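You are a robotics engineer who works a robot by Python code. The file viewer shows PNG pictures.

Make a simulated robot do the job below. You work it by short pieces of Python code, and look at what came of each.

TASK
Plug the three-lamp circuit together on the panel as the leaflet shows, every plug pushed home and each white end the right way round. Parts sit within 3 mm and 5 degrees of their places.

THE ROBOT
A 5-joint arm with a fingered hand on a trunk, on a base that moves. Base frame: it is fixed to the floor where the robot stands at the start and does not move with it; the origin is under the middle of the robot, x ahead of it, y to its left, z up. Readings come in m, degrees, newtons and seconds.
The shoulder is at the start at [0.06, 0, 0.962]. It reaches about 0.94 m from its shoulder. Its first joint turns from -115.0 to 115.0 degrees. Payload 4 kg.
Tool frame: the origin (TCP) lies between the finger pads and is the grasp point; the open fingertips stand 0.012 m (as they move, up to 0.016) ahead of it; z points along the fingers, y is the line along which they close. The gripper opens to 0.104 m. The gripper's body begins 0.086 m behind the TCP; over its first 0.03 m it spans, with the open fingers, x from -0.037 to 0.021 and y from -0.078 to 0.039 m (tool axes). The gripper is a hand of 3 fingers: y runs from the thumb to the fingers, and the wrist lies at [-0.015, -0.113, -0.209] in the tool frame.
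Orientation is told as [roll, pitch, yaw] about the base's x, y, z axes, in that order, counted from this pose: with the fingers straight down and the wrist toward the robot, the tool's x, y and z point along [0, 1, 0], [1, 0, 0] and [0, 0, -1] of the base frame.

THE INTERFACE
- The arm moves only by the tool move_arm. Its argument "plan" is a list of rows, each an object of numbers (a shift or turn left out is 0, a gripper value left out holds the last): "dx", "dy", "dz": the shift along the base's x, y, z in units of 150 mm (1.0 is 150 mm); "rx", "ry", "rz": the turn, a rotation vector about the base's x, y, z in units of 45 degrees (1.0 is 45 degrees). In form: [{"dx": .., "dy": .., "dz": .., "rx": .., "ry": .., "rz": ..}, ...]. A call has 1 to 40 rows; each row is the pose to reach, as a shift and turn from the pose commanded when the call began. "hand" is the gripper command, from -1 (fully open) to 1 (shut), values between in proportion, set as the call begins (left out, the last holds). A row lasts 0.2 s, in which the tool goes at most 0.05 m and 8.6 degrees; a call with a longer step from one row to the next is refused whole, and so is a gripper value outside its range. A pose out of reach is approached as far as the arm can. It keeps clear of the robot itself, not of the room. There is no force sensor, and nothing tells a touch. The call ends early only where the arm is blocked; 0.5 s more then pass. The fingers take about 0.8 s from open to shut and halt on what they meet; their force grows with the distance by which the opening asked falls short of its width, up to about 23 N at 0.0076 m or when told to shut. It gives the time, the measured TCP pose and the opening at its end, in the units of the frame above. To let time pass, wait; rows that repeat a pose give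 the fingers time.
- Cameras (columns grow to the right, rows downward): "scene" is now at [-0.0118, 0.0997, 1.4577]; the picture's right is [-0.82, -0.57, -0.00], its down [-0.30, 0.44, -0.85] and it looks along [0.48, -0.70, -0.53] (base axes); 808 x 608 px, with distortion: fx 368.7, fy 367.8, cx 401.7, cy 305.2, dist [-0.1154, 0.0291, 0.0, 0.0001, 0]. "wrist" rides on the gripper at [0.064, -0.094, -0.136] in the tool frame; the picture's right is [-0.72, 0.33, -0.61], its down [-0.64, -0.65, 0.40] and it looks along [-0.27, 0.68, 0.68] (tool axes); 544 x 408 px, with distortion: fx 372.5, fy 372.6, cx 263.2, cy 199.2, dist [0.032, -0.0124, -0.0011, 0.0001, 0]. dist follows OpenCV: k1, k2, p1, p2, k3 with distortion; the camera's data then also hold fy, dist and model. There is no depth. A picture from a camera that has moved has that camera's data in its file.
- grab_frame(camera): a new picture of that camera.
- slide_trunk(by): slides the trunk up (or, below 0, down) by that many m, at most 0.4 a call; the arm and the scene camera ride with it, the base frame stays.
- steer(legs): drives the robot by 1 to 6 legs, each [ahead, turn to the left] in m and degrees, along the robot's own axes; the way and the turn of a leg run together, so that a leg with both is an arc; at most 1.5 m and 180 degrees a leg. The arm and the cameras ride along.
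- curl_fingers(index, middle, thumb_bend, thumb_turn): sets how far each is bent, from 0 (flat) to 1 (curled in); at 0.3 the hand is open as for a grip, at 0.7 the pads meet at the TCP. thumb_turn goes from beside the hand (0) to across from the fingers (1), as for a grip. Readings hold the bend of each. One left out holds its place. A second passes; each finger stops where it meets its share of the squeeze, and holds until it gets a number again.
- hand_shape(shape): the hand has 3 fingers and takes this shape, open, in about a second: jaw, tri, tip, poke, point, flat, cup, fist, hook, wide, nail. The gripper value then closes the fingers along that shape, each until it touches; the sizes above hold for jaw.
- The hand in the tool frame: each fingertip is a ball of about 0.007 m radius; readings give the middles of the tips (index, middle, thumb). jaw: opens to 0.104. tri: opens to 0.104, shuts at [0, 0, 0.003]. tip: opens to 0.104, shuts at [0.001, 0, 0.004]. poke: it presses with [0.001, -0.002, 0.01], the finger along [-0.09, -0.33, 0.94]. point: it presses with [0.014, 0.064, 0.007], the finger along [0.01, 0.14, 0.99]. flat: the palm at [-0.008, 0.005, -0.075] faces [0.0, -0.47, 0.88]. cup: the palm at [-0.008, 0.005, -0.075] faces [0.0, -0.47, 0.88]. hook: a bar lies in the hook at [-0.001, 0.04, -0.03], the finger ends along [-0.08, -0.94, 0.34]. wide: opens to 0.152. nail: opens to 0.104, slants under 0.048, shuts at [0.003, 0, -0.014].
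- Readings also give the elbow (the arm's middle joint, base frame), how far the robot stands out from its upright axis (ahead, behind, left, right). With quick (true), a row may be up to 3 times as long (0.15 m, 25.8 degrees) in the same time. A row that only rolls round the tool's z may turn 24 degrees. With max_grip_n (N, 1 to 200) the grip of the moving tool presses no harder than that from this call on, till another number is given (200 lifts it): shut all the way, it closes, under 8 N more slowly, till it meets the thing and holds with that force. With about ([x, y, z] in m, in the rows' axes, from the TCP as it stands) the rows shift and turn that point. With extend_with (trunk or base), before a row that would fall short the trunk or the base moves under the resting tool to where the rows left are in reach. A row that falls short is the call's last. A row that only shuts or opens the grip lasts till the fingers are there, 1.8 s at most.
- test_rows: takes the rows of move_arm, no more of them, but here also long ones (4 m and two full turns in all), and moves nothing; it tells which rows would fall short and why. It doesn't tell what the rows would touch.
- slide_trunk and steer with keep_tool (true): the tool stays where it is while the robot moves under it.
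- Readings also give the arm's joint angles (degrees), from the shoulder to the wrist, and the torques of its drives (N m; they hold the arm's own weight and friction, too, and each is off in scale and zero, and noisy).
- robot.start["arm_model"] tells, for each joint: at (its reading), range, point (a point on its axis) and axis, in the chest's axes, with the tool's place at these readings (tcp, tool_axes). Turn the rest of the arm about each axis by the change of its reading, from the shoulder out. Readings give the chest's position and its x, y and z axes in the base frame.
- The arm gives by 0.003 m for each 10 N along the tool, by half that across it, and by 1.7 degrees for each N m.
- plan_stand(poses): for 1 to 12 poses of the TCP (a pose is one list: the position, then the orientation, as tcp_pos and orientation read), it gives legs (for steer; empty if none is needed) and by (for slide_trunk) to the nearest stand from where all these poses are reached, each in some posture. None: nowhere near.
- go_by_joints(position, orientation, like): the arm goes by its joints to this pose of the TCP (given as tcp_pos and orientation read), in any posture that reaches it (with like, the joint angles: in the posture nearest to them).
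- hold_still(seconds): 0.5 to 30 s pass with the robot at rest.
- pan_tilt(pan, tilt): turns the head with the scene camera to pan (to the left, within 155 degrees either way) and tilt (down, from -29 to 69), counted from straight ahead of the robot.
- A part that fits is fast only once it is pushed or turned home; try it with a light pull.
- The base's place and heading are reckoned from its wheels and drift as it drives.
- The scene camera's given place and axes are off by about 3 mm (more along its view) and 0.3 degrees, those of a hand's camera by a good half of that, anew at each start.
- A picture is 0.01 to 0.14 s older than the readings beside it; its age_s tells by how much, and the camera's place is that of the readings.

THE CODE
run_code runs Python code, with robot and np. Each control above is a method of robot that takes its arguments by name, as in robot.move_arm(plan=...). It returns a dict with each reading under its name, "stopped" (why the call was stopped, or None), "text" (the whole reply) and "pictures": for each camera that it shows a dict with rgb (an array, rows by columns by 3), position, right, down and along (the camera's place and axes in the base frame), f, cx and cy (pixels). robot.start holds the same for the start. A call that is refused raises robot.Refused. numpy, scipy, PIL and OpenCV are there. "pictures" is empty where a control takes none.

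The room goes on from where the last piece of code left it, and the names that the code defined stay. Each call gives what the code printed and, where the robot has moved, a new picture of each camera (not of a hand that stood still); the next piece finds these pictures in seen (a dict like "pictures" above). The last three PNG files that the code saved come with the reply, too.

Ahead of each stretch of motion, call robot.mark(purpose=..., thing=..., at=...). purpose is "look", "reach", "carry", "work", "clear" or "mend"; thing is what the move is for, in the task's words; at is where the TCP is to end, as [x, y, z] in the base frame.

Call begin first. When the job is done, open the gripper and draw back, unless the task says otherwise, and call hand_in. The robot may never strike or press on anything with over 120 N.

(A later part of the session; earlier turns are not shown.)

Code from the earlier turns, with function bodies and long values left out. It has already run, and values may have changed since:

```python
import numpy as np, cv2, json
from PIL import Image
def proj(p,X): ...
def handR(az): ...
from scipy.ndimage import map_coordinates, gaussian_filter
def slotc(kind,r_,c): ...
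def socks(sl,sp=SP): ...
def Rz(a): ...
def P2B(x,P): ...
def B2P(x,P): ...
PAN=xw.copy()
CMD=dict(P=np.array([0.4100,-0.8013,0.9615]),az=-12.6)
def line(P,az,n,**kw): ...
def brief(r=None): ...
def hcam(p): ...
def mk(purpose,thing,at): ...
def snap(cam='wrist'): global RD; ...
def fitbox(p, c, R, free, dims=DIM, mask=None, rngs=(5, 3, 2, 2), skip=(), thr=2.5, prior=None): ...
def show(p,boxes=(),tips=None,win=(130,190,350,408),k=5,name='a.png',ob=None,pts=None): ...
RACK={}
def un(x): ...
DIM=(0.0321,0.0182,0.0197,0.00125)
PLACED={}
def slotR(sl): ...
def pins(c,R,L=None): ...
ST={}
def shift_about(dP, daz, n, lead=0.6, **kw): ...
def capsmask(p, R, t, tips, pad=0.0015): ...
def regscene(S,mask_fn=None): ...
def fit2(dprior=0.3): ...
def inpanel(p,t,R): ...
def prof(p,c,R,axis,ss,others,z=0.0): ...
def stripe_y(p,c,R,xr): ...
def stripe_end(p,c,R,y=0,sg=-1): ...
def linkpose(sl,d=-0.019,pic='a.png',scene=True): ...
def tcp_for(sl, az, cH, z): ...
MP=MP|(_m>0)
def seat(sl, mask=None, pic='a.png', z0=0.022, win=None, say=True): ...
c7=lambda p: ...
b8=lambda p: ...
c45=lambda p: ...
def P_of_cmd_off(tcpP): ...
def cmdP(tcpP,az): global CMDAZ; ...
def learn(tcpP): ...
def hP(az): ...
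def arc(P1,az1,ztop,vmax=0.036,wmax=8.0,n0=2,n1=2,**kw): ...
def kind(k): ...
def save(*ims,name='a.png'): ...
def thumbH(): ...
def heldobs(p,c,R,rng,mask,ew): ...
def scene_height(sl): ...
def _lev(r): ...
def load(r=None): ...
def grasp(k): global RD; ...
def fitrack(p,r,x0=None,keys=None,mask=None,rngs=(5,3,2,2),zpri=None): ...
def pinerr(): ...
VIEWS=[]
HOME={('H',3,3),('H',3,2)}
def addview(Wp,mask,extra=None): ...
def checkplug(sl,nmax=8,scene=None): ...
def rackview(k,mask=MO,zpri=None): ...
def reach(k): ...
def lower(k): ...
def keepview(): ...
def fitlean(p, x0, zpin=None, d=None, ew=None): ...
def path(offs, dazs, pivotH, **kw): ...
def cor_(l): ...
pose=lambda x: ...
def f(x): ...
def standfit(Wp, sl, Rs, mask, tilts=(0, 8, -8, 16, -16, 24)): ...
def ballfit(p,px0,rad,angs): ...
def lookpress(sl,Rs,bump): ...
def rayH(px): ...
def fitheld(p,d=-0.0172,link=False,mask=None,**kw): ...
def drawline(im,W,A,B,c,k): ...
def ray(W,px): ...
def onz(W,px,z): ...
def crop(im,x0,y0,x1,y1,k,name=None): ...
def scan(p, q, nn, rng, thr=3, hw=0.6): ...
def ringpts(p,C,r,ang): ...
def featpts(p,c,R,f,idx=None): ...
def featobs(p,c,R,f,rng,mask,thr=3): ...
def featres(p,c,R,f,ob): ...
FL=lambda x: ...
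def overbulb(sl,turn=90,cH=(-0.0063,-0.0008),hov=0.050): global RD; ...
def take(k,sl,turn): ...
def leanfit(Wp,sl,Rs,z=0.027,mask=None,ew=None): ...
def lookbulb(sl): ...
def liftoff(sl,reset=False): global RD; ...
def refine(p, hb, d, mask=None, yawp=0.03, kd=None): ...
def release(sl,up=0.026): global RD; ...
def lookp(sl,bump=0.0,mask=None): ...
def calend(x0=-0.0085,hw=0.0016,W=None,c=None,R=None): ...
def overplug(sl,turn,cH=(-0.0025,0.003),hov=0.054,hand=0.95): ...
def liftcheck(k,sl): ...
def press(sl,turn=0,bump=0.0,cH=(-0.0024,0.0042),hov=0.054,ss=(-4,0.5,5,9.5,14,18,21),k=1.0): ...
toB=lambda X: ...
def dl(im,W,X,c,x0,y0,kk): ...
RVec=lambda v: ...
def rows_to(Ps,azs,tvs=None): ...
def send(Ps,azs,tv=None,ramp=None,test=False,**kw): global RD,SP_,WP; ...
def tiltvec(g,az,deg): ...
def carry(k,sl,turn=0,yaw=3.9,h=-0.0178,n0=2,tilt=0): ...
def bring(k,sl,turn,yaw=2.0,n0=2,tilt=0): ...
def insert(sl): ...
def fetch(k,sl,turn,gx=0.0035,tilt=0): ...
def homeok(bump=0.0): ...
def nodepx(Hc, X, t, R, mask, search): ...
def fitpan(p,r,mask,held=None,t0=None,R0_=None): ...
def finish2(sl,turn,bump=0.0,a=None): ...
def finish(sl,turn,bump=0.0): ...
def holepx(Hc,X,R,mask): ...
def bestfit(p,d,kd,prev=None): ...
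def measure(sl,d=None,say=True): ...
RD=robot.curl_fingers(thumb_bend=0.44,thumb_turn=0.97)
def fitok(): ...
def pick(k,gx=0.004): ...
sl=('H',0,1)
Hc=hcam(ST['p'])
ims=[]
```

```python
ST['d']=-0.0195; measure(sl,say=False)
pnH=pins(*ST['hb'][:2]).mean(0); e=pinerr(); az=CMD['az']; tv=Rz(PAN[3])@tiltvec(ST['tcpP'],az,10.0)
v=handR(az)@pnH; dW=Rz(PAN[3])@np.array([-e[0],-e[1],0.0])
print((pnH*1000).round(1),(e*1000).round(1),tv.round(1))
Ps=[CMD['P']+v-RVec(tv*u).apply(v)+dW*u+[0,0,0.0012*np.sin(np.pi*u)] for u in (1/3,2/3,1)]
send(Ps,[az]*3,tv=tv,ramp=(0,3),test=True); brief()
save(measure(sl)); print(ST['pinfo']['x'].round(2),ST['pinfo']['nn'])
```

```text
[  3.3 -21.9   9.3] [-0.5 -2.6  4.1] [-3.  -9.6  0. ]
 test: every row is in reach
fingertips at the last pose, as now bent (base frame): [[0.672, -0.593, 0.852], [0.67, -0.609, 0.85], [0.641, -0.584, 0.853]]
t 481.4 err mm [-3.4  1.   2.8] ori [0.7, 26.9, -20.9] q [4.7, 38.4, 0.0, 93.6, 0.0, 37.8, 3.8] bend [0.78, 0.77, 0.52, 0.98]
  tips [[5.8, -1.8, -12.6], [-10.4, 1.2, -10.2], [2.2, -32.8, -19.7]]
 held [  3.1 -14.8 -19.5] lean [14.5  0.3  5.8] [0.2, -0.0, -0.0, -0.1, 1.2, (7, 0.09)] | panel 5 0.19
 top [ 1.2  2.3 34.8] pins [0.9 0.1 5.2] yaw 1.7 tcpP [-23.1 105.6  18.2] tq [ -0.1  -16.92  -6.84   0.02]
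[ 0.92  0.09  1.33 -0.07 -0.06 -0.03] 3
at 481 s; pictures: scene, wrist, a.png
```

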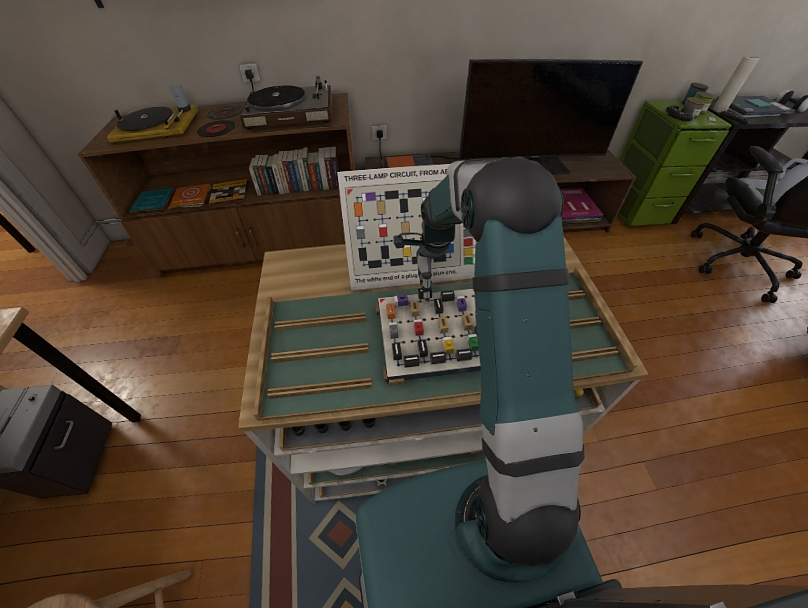

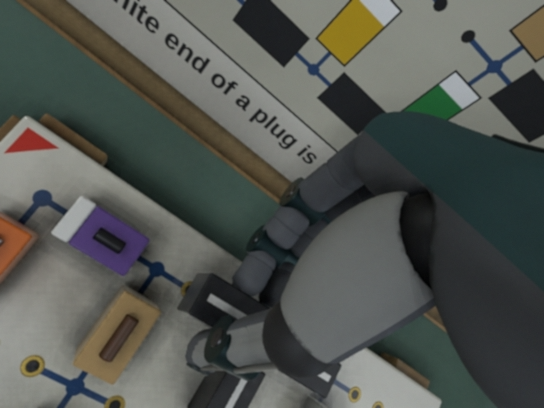

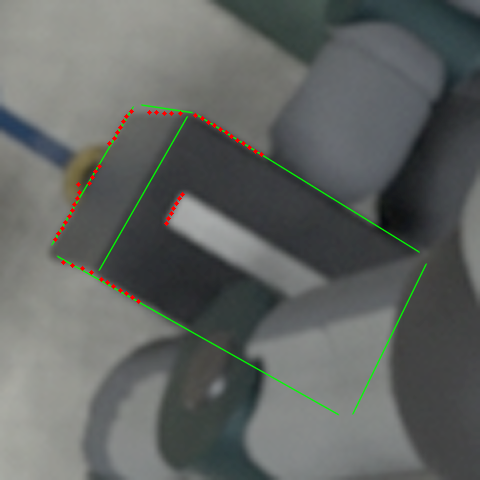

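```python
e=pinerr(); mk('work','link into its sockets',P2B(PAN,ST['tcpP']+[0,0,-0.009]))
lat=-e[:2]*1000; y=-ST['yaw']
path([(lat[0],lat[1],-2.2),(lat[0],lat[1],-4.8),(lat[0],lat[1],-7.4),(lat[0],lat[1]-0.3,-9.6)],[y]*4,pins(*ST['hb'][:2]).mean(0)); brief()
measure(sl); a=measure(sl,d=ST['d']+ST['top'][2]-0.027); print(load().round(0)); save(a)
```

```text
t 482.7 err mm [-4.4  0.8  2.2] ori [1.0, 27.2, -22.2] q [4.7, 39.5, 0.0, 93.5, 0.0, 37.1, 5.4] bend [0.78, 0.77, 0.51, 0.98]
  tips [[4.8, -0.6, -13.3], [-10.4, 1.2, -10.2], [2.8, -33.3, -20.8]]
 held [  2.3 -15.  -19.5] lean [13.6  1.2  5.7] [-0.2, 0.0, -0.1, 0.1, 1.4, (7, 0.04)] | panel 4 0.15
 top [ 0.4  2.4 24.7] pins [ 0.4  0.5 -5. ] yaw -0.1 tcpP [-24.2 105.7   8. ] tq [  0.41 -15.99  -5.38   0.05]
 held [  3.1 -14.5 -21.8] lean [13.2  1.6  5.9] [-0.1, 0.0, -0.1, -0.6, 0.9, (7, 0.08)] | panel 4 0.15
 top [-0.3  2.6 27.1] pins [-0.1  0.9 -2.6] yaw -0.0 tcpP [-24.2 105.7   8. ] tq [  0.41 -15.99  -5.38   0.05]
[-0.  1.]
at 483 s; pictures: scene, wrist, a.png
```

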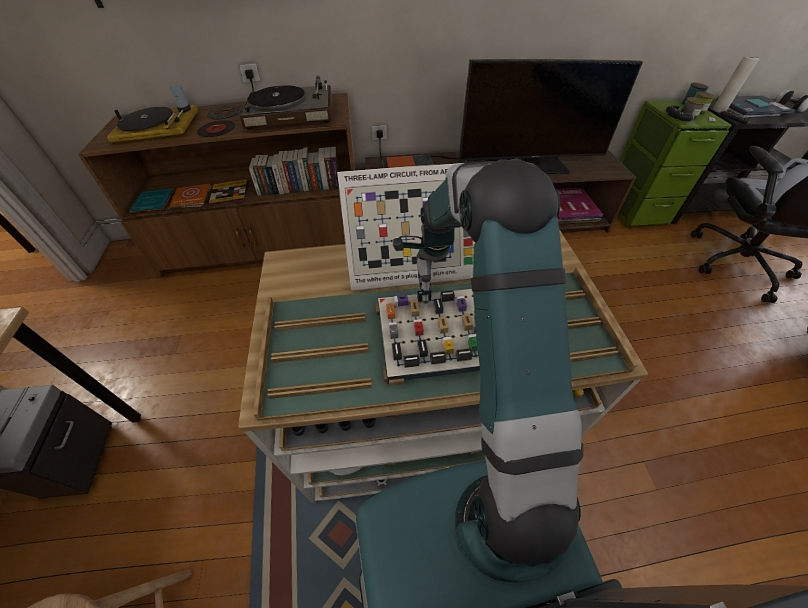

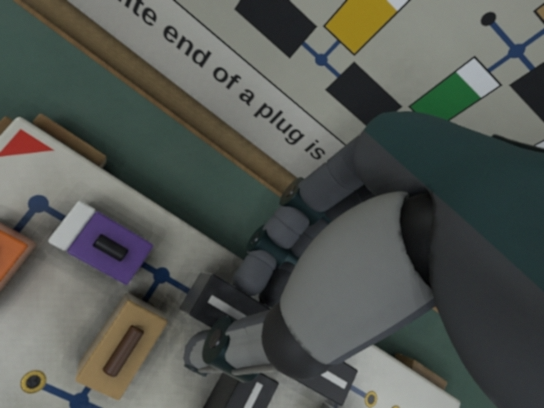

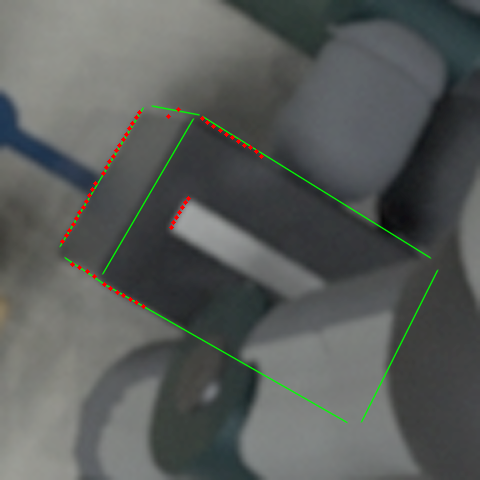

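```python
b=release(sl); save(b)
assert np.abs(ST['stand'][0]-slotc(*sl))[:2].max()<0.0035 and ST['sres']<.5, 'stand'
c=press(sl,0,0.0); save(b,c); print('home:',homeok())
```

```text
stands: top [-0.2  0.9 27. ] lean,play [-1.5 -0.2 -0.1  0.1] res 0.16 92 tcpP [-23.9 107.3  32.2]
t 487.4 err mm [-2.7 -1.   9.5] ori [0.0, 36.3, -17.0] q [3.7, 40.7, 0.0, 87.9, 0.0, 50.8, 0.7] bend [0.72, 0.72, 0.69, 1.0]
  tips [[6.2, 1.5, 3.6], [-11.1, 1.0, 2.1], [0.2, -9.6, -3.7]]
 lean,play [-0.2 -0.  -0.1  0.2] top [-0.1  0.3 19.7] tips [[-7.5, 0.6, 25.4], [9.8, 0.0, 26.9], [-1.6, -10.6, 32.6]] tcpP [-29.8  84.5  29. ] tq [-0.35 -6.51  0.05 -0.35] [ 1. 20.]
home: True
at 487 s; pictures: scene, wrist, a.png
```

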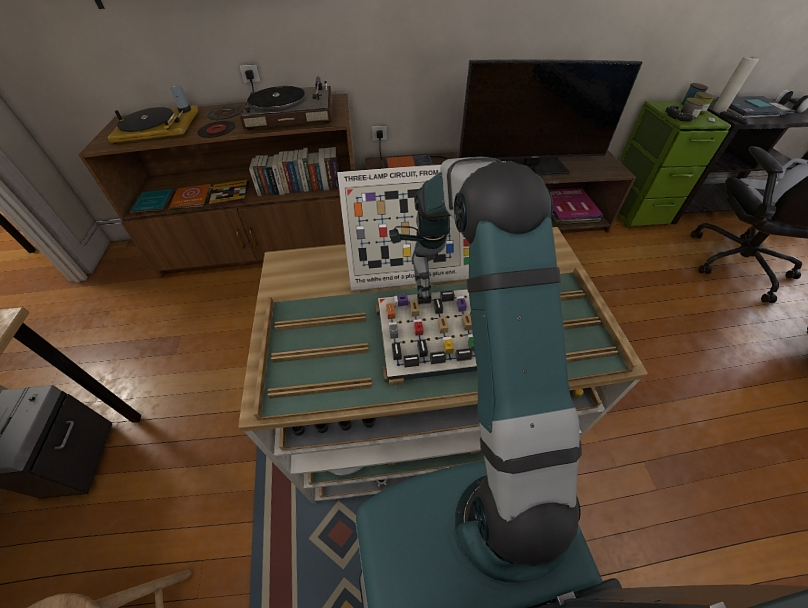

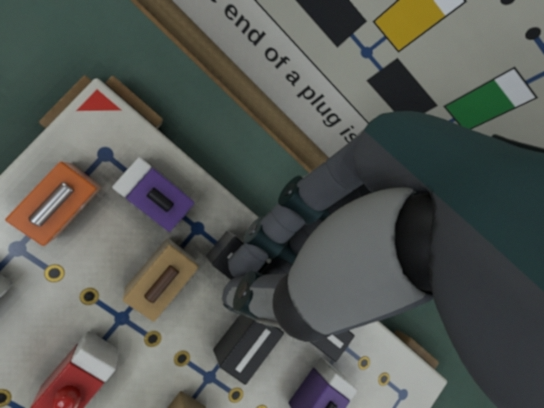

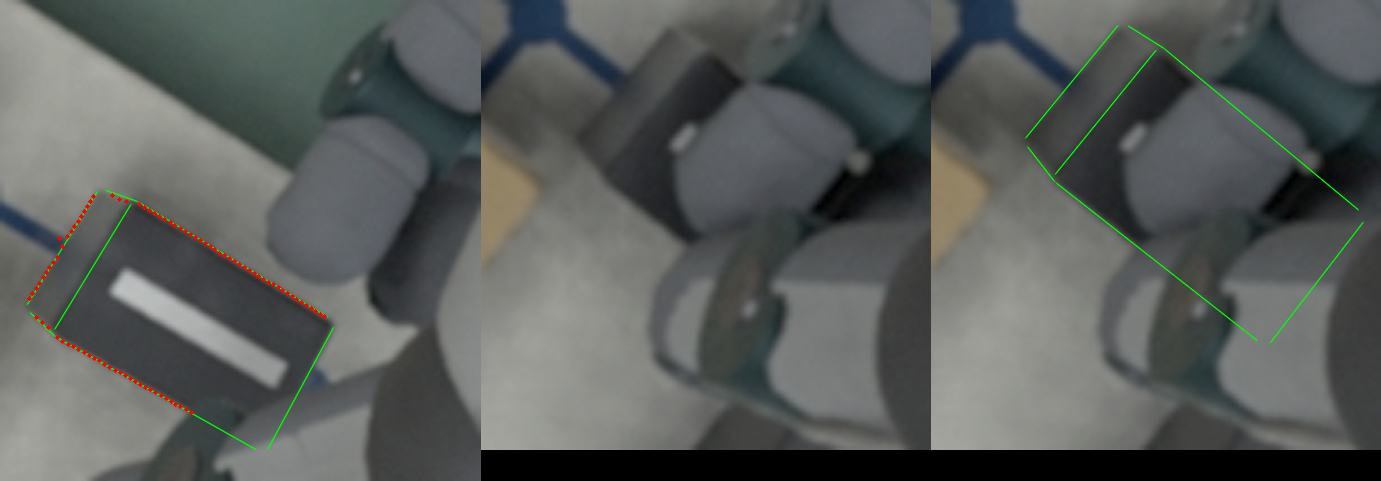

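```python
addview(ST['Wp'],MP)
for s in sorted(PLACED):
    try: r=checkplug(s,nmax=12)
    except Exception as e: r=repr(e)
    print(s,PLACED[s],{k_:(float(v) if np.isscalar(v) else v) for k_,v in r.items()} if isinstance(r,dict) else r)
print(len(PLACED),len(RACK))
```

```text
('H', 0, 0) diode {'gap': 0.2, 'sd': 0.25, 'xy': [0.2, 0.0], 'turn': [-1.1, -0.1, 0.2], 'views': 5.0}
('H', 0, 1) link None
('H', 0, 2) link {'gap': -0.3, 'sd': 0.8, 'xy': [-0.3, -0.1], 'turn': [0.4, -0.9, 0.1], 'views': 3.0}
('H', 2, 3) link {'gap': -2.7, 'sd': 2.33, 'xy': [0.1, -0.0], 'turn': [-0.2, -1.0, -0.0], 'views': 1.0}
('H', 3, 0) link {'gap': 0.0, 'sd': 0.08, 'xy': [-0.2, -0.1], 'turn': [0.7, 0.3, 0.1], 'views': 9.0}
('H', 3, 1) link {'gap': 0.2, 'sd': 0.11, 'xy': [0.0, 0.1], 'turn': [-0.7, -1.4, 0.2], 'views': 11.0}
('H', 3, 2) link {'gap': -0.2, 'sd': 0.11, 'xy': [0.2, 0.1], 'turn': [-1.1, -0.8, 0.1], 'views': 12.0}
('H', 3, 3) link {'gap': -0.2, 'sd': 0.12, 'xy': [-0.4, -0.0], 'turn': [0.2, -0.6, -0.1], 'views': 12.0}
('V', 0, 0) fuse {'gap': 0.0, 'sd': 0.43, 'xy': [-0.0, -0.5], 'turn': [0.3, -0.3, -0.3], 'views': 3.0}
('V', 0, 1) res {'gap': 0.3, 'sd': 0.13, 'xy': [-0.0, -0.5], 'turn': [1.0, -0.3, 0.2], 'views': 9.0}
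('V', 0, 2) link {'gap': 0.1, 'sd': 0.16, 'xy': [-0.3, -0.4], 'turn': [-0.9, -0.9, 0.2], 'views': 8.0}
('V', 0, 3) diode {'gap': 0.2, 'sd': 0.2, 'xy': [-0.1, -0.3], 'turn': [-0.2, -0.1, -0.1], 'views': 9.0}
('V', 1, 0) bat {'gap': -0.2, 'sd': 0.17, 'xy': [-0.0, -0.1], 'turn': [0.8, -0.4, 0.3], 'views': 6.0}
('V', 1, 1) red {'gap': 0.5, 'sd': 0.1, 'xy': [0.0, -0.1], 'turn': [0.3, -0.7, 0.1], 'views': 10.0}
('V', 1, 2) res {'gap': 0.2, 'sd': 0.13, 'xy': [-0.0, -0.4], 'turn': [0.5, -0.3, 0.2], 'views': 10.0}
('V', 1, 3) res {'gap': 0.2, 'sd': 0.2, 'xy': [-0.0, -0.0], 'turn': [0.1, 0.1, 0.0], 'views': 11.0}
('V', 2, 0) link {'gap': -0.1, 'sd': 0.17, 'xy': [-0.1, -0.1], 'turn': [-0.4, -0.1, -0.4], 'views': 6.0}
('V', 2, 1) link {'gap': -0.0, 'sd': 0.13, 'xy': [-0.0, -0.5], 'turn': [0.2, -1.2, -0.3], 'views': 8.0}
('V', 2, 2) yel {'gap': 0.2, 'sd': 0.12, 'xy': [0.0, 0.1], 'turn': [-0.0, -0.2, 0.1], 'views': 11.0}
('V', 2, 3) green {'gap': 0.2, 'sd': 0.14, 'xy': [-0.1, -0.3], 'turn': [-0.7, -0.5, 0.0], 'views': 11.0}
('V', 2, 4) cap {'gap': 0.1, 'sd': 0.15, 'xy': [-0.0, -0.5], 'turn': [-0.0, -0.7, 0.1], 'views': 9.0}
21 0
at 487 s; pictures: none, as the robot has not moved
```

```python
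def viewsof(sl):
    c0=slotc(*sl)+[0,0,0.0197]; out=[]
    for j,(Wp,m,h) in enumerate(VIEWS):
        if sl not in h or (c0-Wp['position'])@Wp['along']<.1: continue
        q=proj(Wp,c0)[0]
        if not(45<q[0]<500 and 45<q[1]<365) or m[int(q[1]),int(q[0])]: continue
        v=c0-Wp['position']; out.append((np.degrees(np.arctan2(np.hypot(*v[:2]),-v[2])),j,q))
    return sorted(out,key=lambda o:-o[0])
rows=[]
for s in [('V',1,1),('V',2,2)]:
    ims=[]
    for ang,j,q in viewsof(s)[:4]:
        Wp,m,h=VIEWS[j]; q=q.astype(int); c0=slotc(*s)+[0,0,0.0197]
        b=fitbox(Wp,c0,slotR(s),(2,),dims=DIM,mask=m,rngs=(2,1.5)); print(s,j,round(ang),'z',round(b[0][2]*1000,2),b[2]['n'],b[2]['med'])
        ims.append(show(Wp,[(c0,slotR(s))],win=(q[0]-45,q[1]-45,q[0]+45,q[1]+45),k=5,name=None))
    while len(ims)<4: ims.append(ims[0]*0)
    rows.append(np.hstack(ims))
Image.fromarray(np.vstack(rows)).save('a.png')
```

```text
('V', 1, 1) 24 25 z 19.38 87 0.29
('V', 1, 1) 47 23 z 20.32 110 0.21
('V', 1, 1) 48 23 z 20.13 101 0.19
('V', 1, 1) 51 18 z 19.84 108 0.21
('V', 2, 2) 30 25 z 19.86 88 0.14
('V', 2, 2) 21 18 z 19.99 107 0.14
('V', 2, 2) 39 13 z 19.38 92 0.13
('V', 2, 2) 11 13 z 19.81 89 0.15
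at 487 s; pictures: a.png
```

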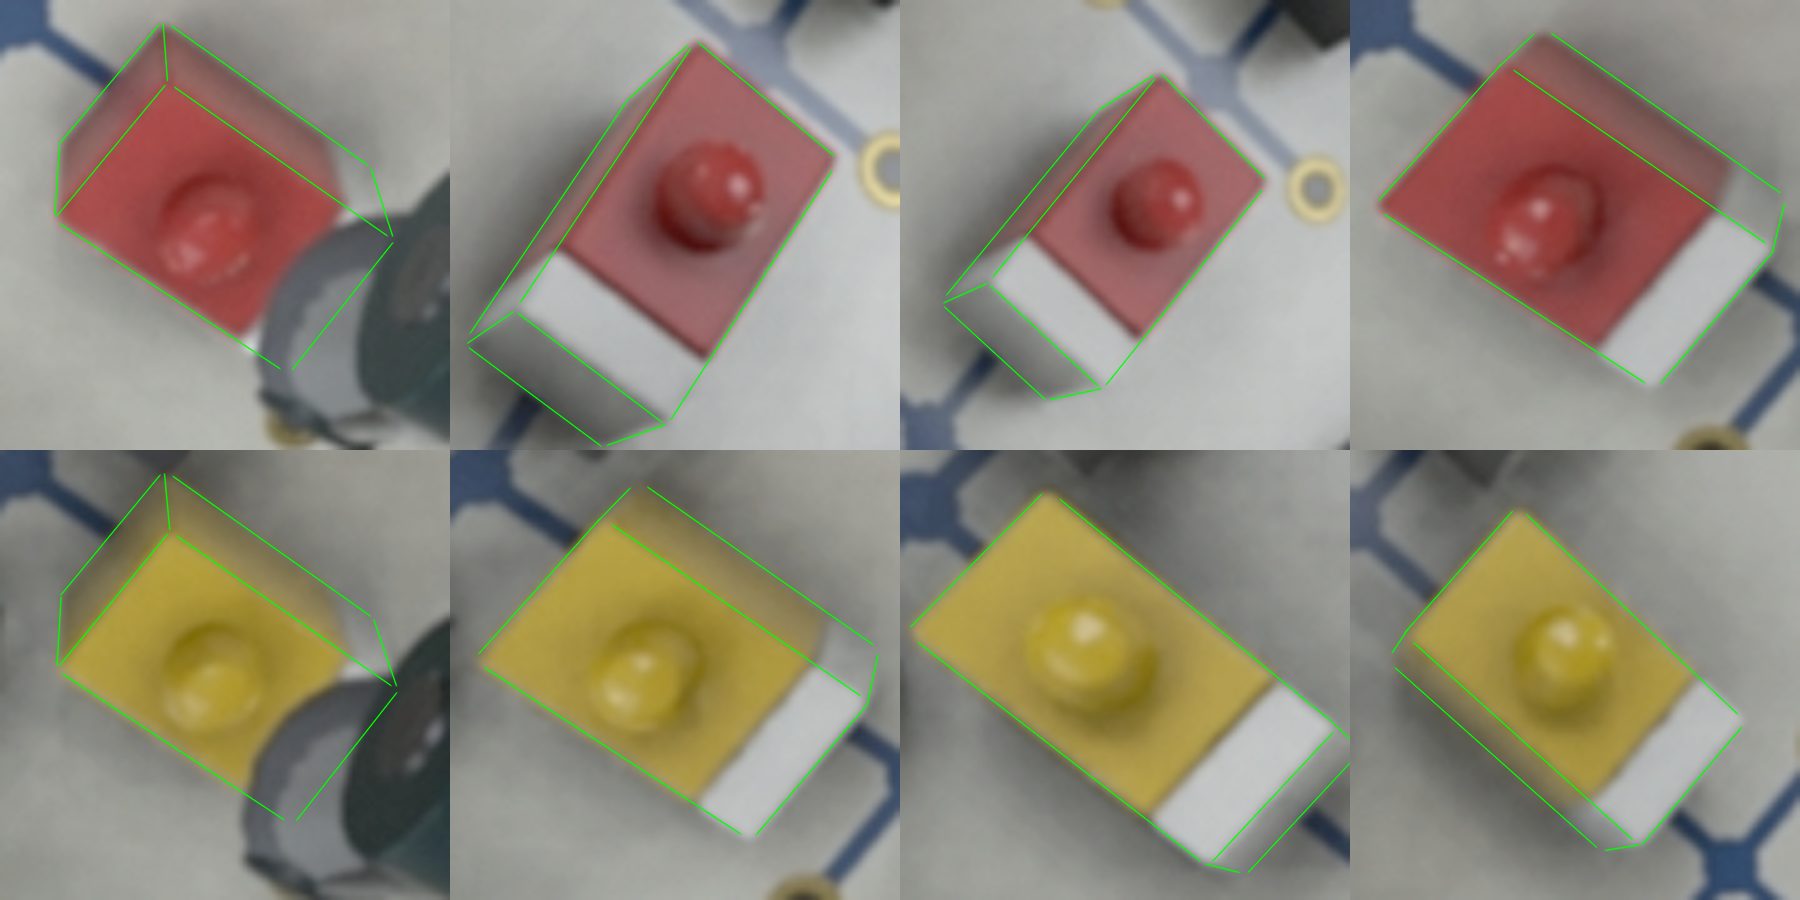

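```python
HOME.add(sl); t0=ST['tcpP'].copy(); g=np.array([0.265,-0.075,0.190])
mk('clear','the finished circuit',P2B(PAN,g))
path([(0,0,22),(6,-6,48),(24,-18,72),(55,-32,88)],[0]*4,[0,0,0],max_grip_n=200)
p,_=snap(); t,R,i=fitpan(p,RD,MP); Wp=inpanel(p,t,R); addview(Wp,MP); tcp=R.T@(-t); print((tcp*1000).round(1),i['n'],i['rms']); W_mid=Wp
P1=CMD['P']+Rz(PAN[3])@(g-tcp); line(P1,CMD['az'],10,hand=-1); brief()
for s in [('H',0,1),('H',0,2),('H',2,3)]: print(s,checkplug(s,nmax=12))
```

```text
[ 22.9  50.8 109.6] 19 0.12
t 491.2 err mm [-5.   1.3  2.5] ori [-0.1, 36.9, -17.0] q [41.0, 19.2, 0.0, 94.0, 0.0, 66.7, -36.7] bend [0.31, 0.3, 0.32, 0.97]
  tips [[5.3, 45.4, 38.3], [-11.1, 44.2, 38.4], [-0.7, -48.7, -33.8]]
('H', 0, 1) {'gap': np.float64(-2.3), 'sd': np.float64(2.72), 'xy': [0.1, 0.3], 'turn': [0.1, 0.0, -0.1], 'views': 1}
('H', 0, 2) {'gap': np.float64(-0.2), 'sd': np.float64(0.76), 'xy': [-0.3, -0.1], 'turn': [0.3, -0.8, 0.1], 'views': 4}
('H', 2, 3) {'gap': np.float64(0.2), 'sd': np.float64(0.82), 'xy': [-0.4, 0.1], 'turn': [0.9, -0.8, 0.1], 'views': 2}
at 491 s; pictures: scene, wrist
```

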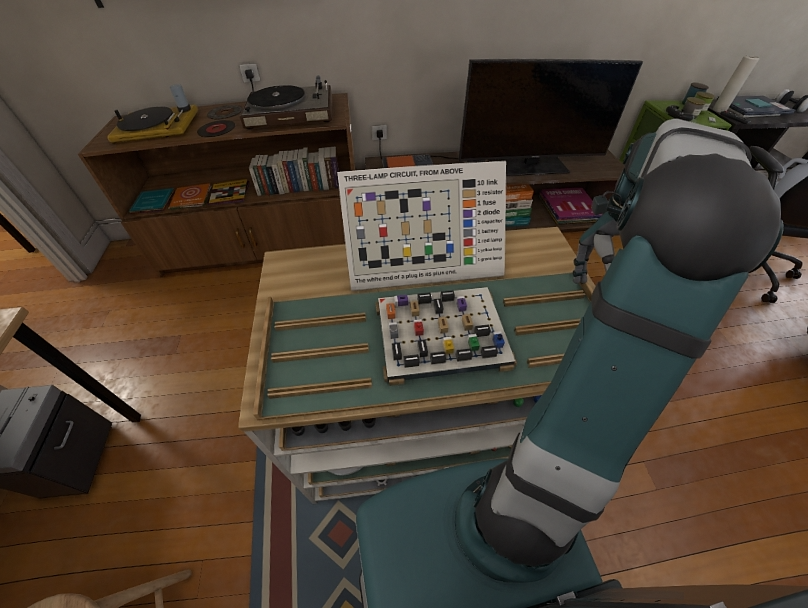

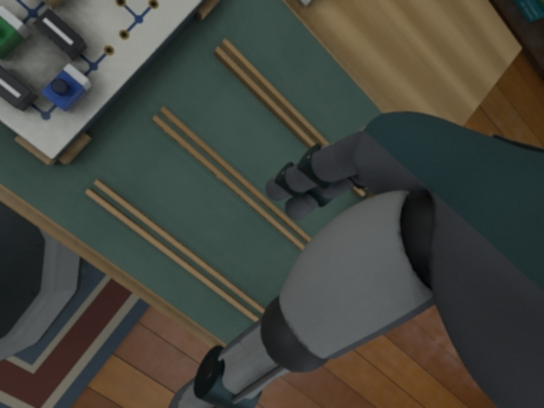

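```python
Sx=robot.grab_frame(camera='scene')['pictures']['scene']
a=crop(Sx['rgb'],338,178,470,280,7); b=crop(Sx['rgb'],376,282,520,384,7)
g_=lambda im:(255*(im/255.)**.75).astype(np.uint8)
save(g_(a),g_(b))
# heights from the head camera, after aligning it on the plugs measured flush
Sp=dict(Sx); M=Rz(PAN[3]).T; Sp['position']=B2P(PAN,np.array(Sx['position']))
for n_ in ('right','down','along'): Sp[n_]=M@np.array(Sx[n_])
res={}
for s in sorted(PLACED):
    c0=slotc(*s)+[0,0,0.0197]
    try:
        b_=fitbox(Sp,c0,slotR(s),(0,2),dims=DIM,mask=None,rngs=(2.5,1.5,1.5)); res[s]=(b_[0]-c0)*1000
    except Exception as e: pass
for s,v in res.items():
    if PLACED[s]=='link': print(s,v.round(1))
Image.fromarray(show(W_mid,[(slotc(*s)+[0,0,.0197],slotR(s)) for s in [('H',0,1),('H',0,2),('H',2,3),('V',0,2)]],win=(0,0,544,408),k=2.4,name=None)).save('b.png')
```

```text
('H', 0, 1) [0.  0.  5.5]
('H', 0, 2) [-0.   0.  -0.4]
('H', 2, 3) [-1.5  0.  -2.6]
('H', 3, 0) [-2.4  0.  -3.2]
('H', 3, 1) [-1.7  0.  -2.5]
('H', 3, 2) [-1.2  0.  -2.5]
('H', 3, 3) [-1.4  0.  -3. ]
('V', 0, 2) [-3.4  0.   5.5]
('V', 2, 0) [-3.3  0.   7.6]
('V', 2, 1) [-4.   0.   7.7]
at 491 s; pictures: a.png, b.png
```

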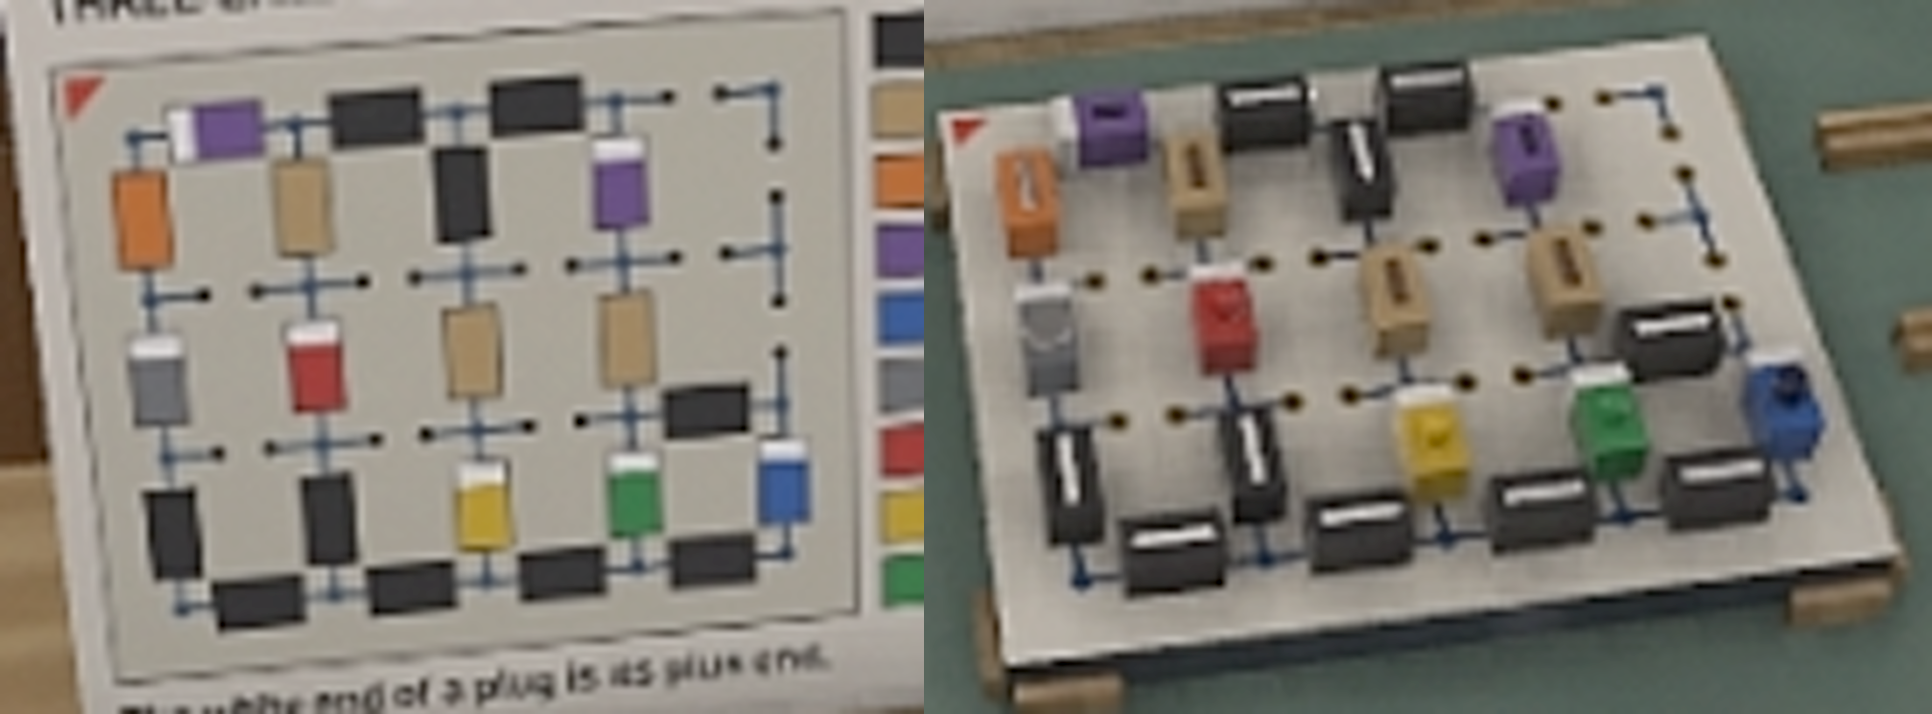

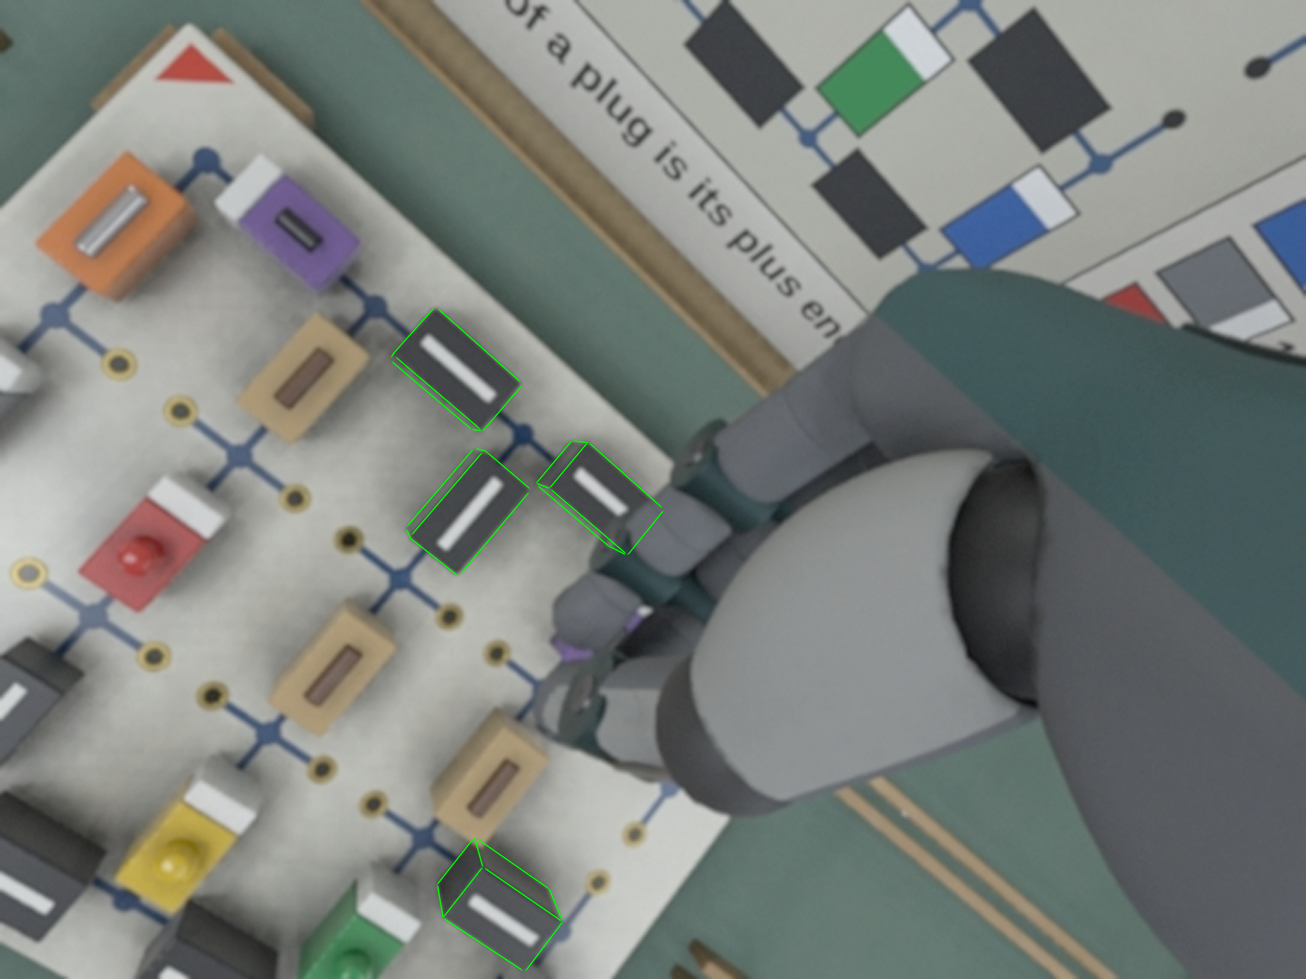

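```python
im=Sx['rgb'].astype(float).mean(-1); lin=(im/255)**2.2; out={}
for s in sorted(PLACED):
    if PLACED[s]!='link' or s[0]!='H': continue
    c0=slotc(*s)+[0,0,0.0197]; zs=np.arange(-12,12.01,.25)*1e-3; xs=np.linspace(-.006,.006,9)
    pr=np.array([map_coordinates(lin,proj(Sp,c0+np.c_[xs,0*xs,0*xs+z])[:,::-1].T,order=3).mean() for z in zs])
    j=np.argmax(pr*np.exp(-.5*(zs/.012)**2)); w=np.clip(pr-pr[j]*.45,0,None)*(abs(zs-zs[j])<.006); out[s]=(w@zs)/w.sum()*1000
S_=list(out); A=np.array([[1,*slotc(*s)[:2]] for s in S_]); y=np.array([out[s] for s in S_]); ref=[j for j,s in enumerate(S_) if s!=('H',0,1)]
co=np.linalg.lstsq(A[ref],y[ref],rcond=None)[0]
for s,v,r_ in zip(S_,y,y-A@co): print(s,round(v,2),'after alignment',round(r_,2))
```

```text
('H', 0, 1) 6.04 after alignment 0.33
('H', 0, 2) 5.69 after alignment 0.03
('H', 2, 3) 6.51 after alignment -0.1
('H', 3, 0) 7.09 after alignment -0.19
('H', 3, 1) 7.49 after alignment 0.27
('H', 3, 2) 7.17 after alignment 0.0
('H', 3, 3) 7.1 after alignment -0.01
at 491 s; pictures: none, as the robot has not moved
```

Request:
hand_in()

```text
Handed in.
```

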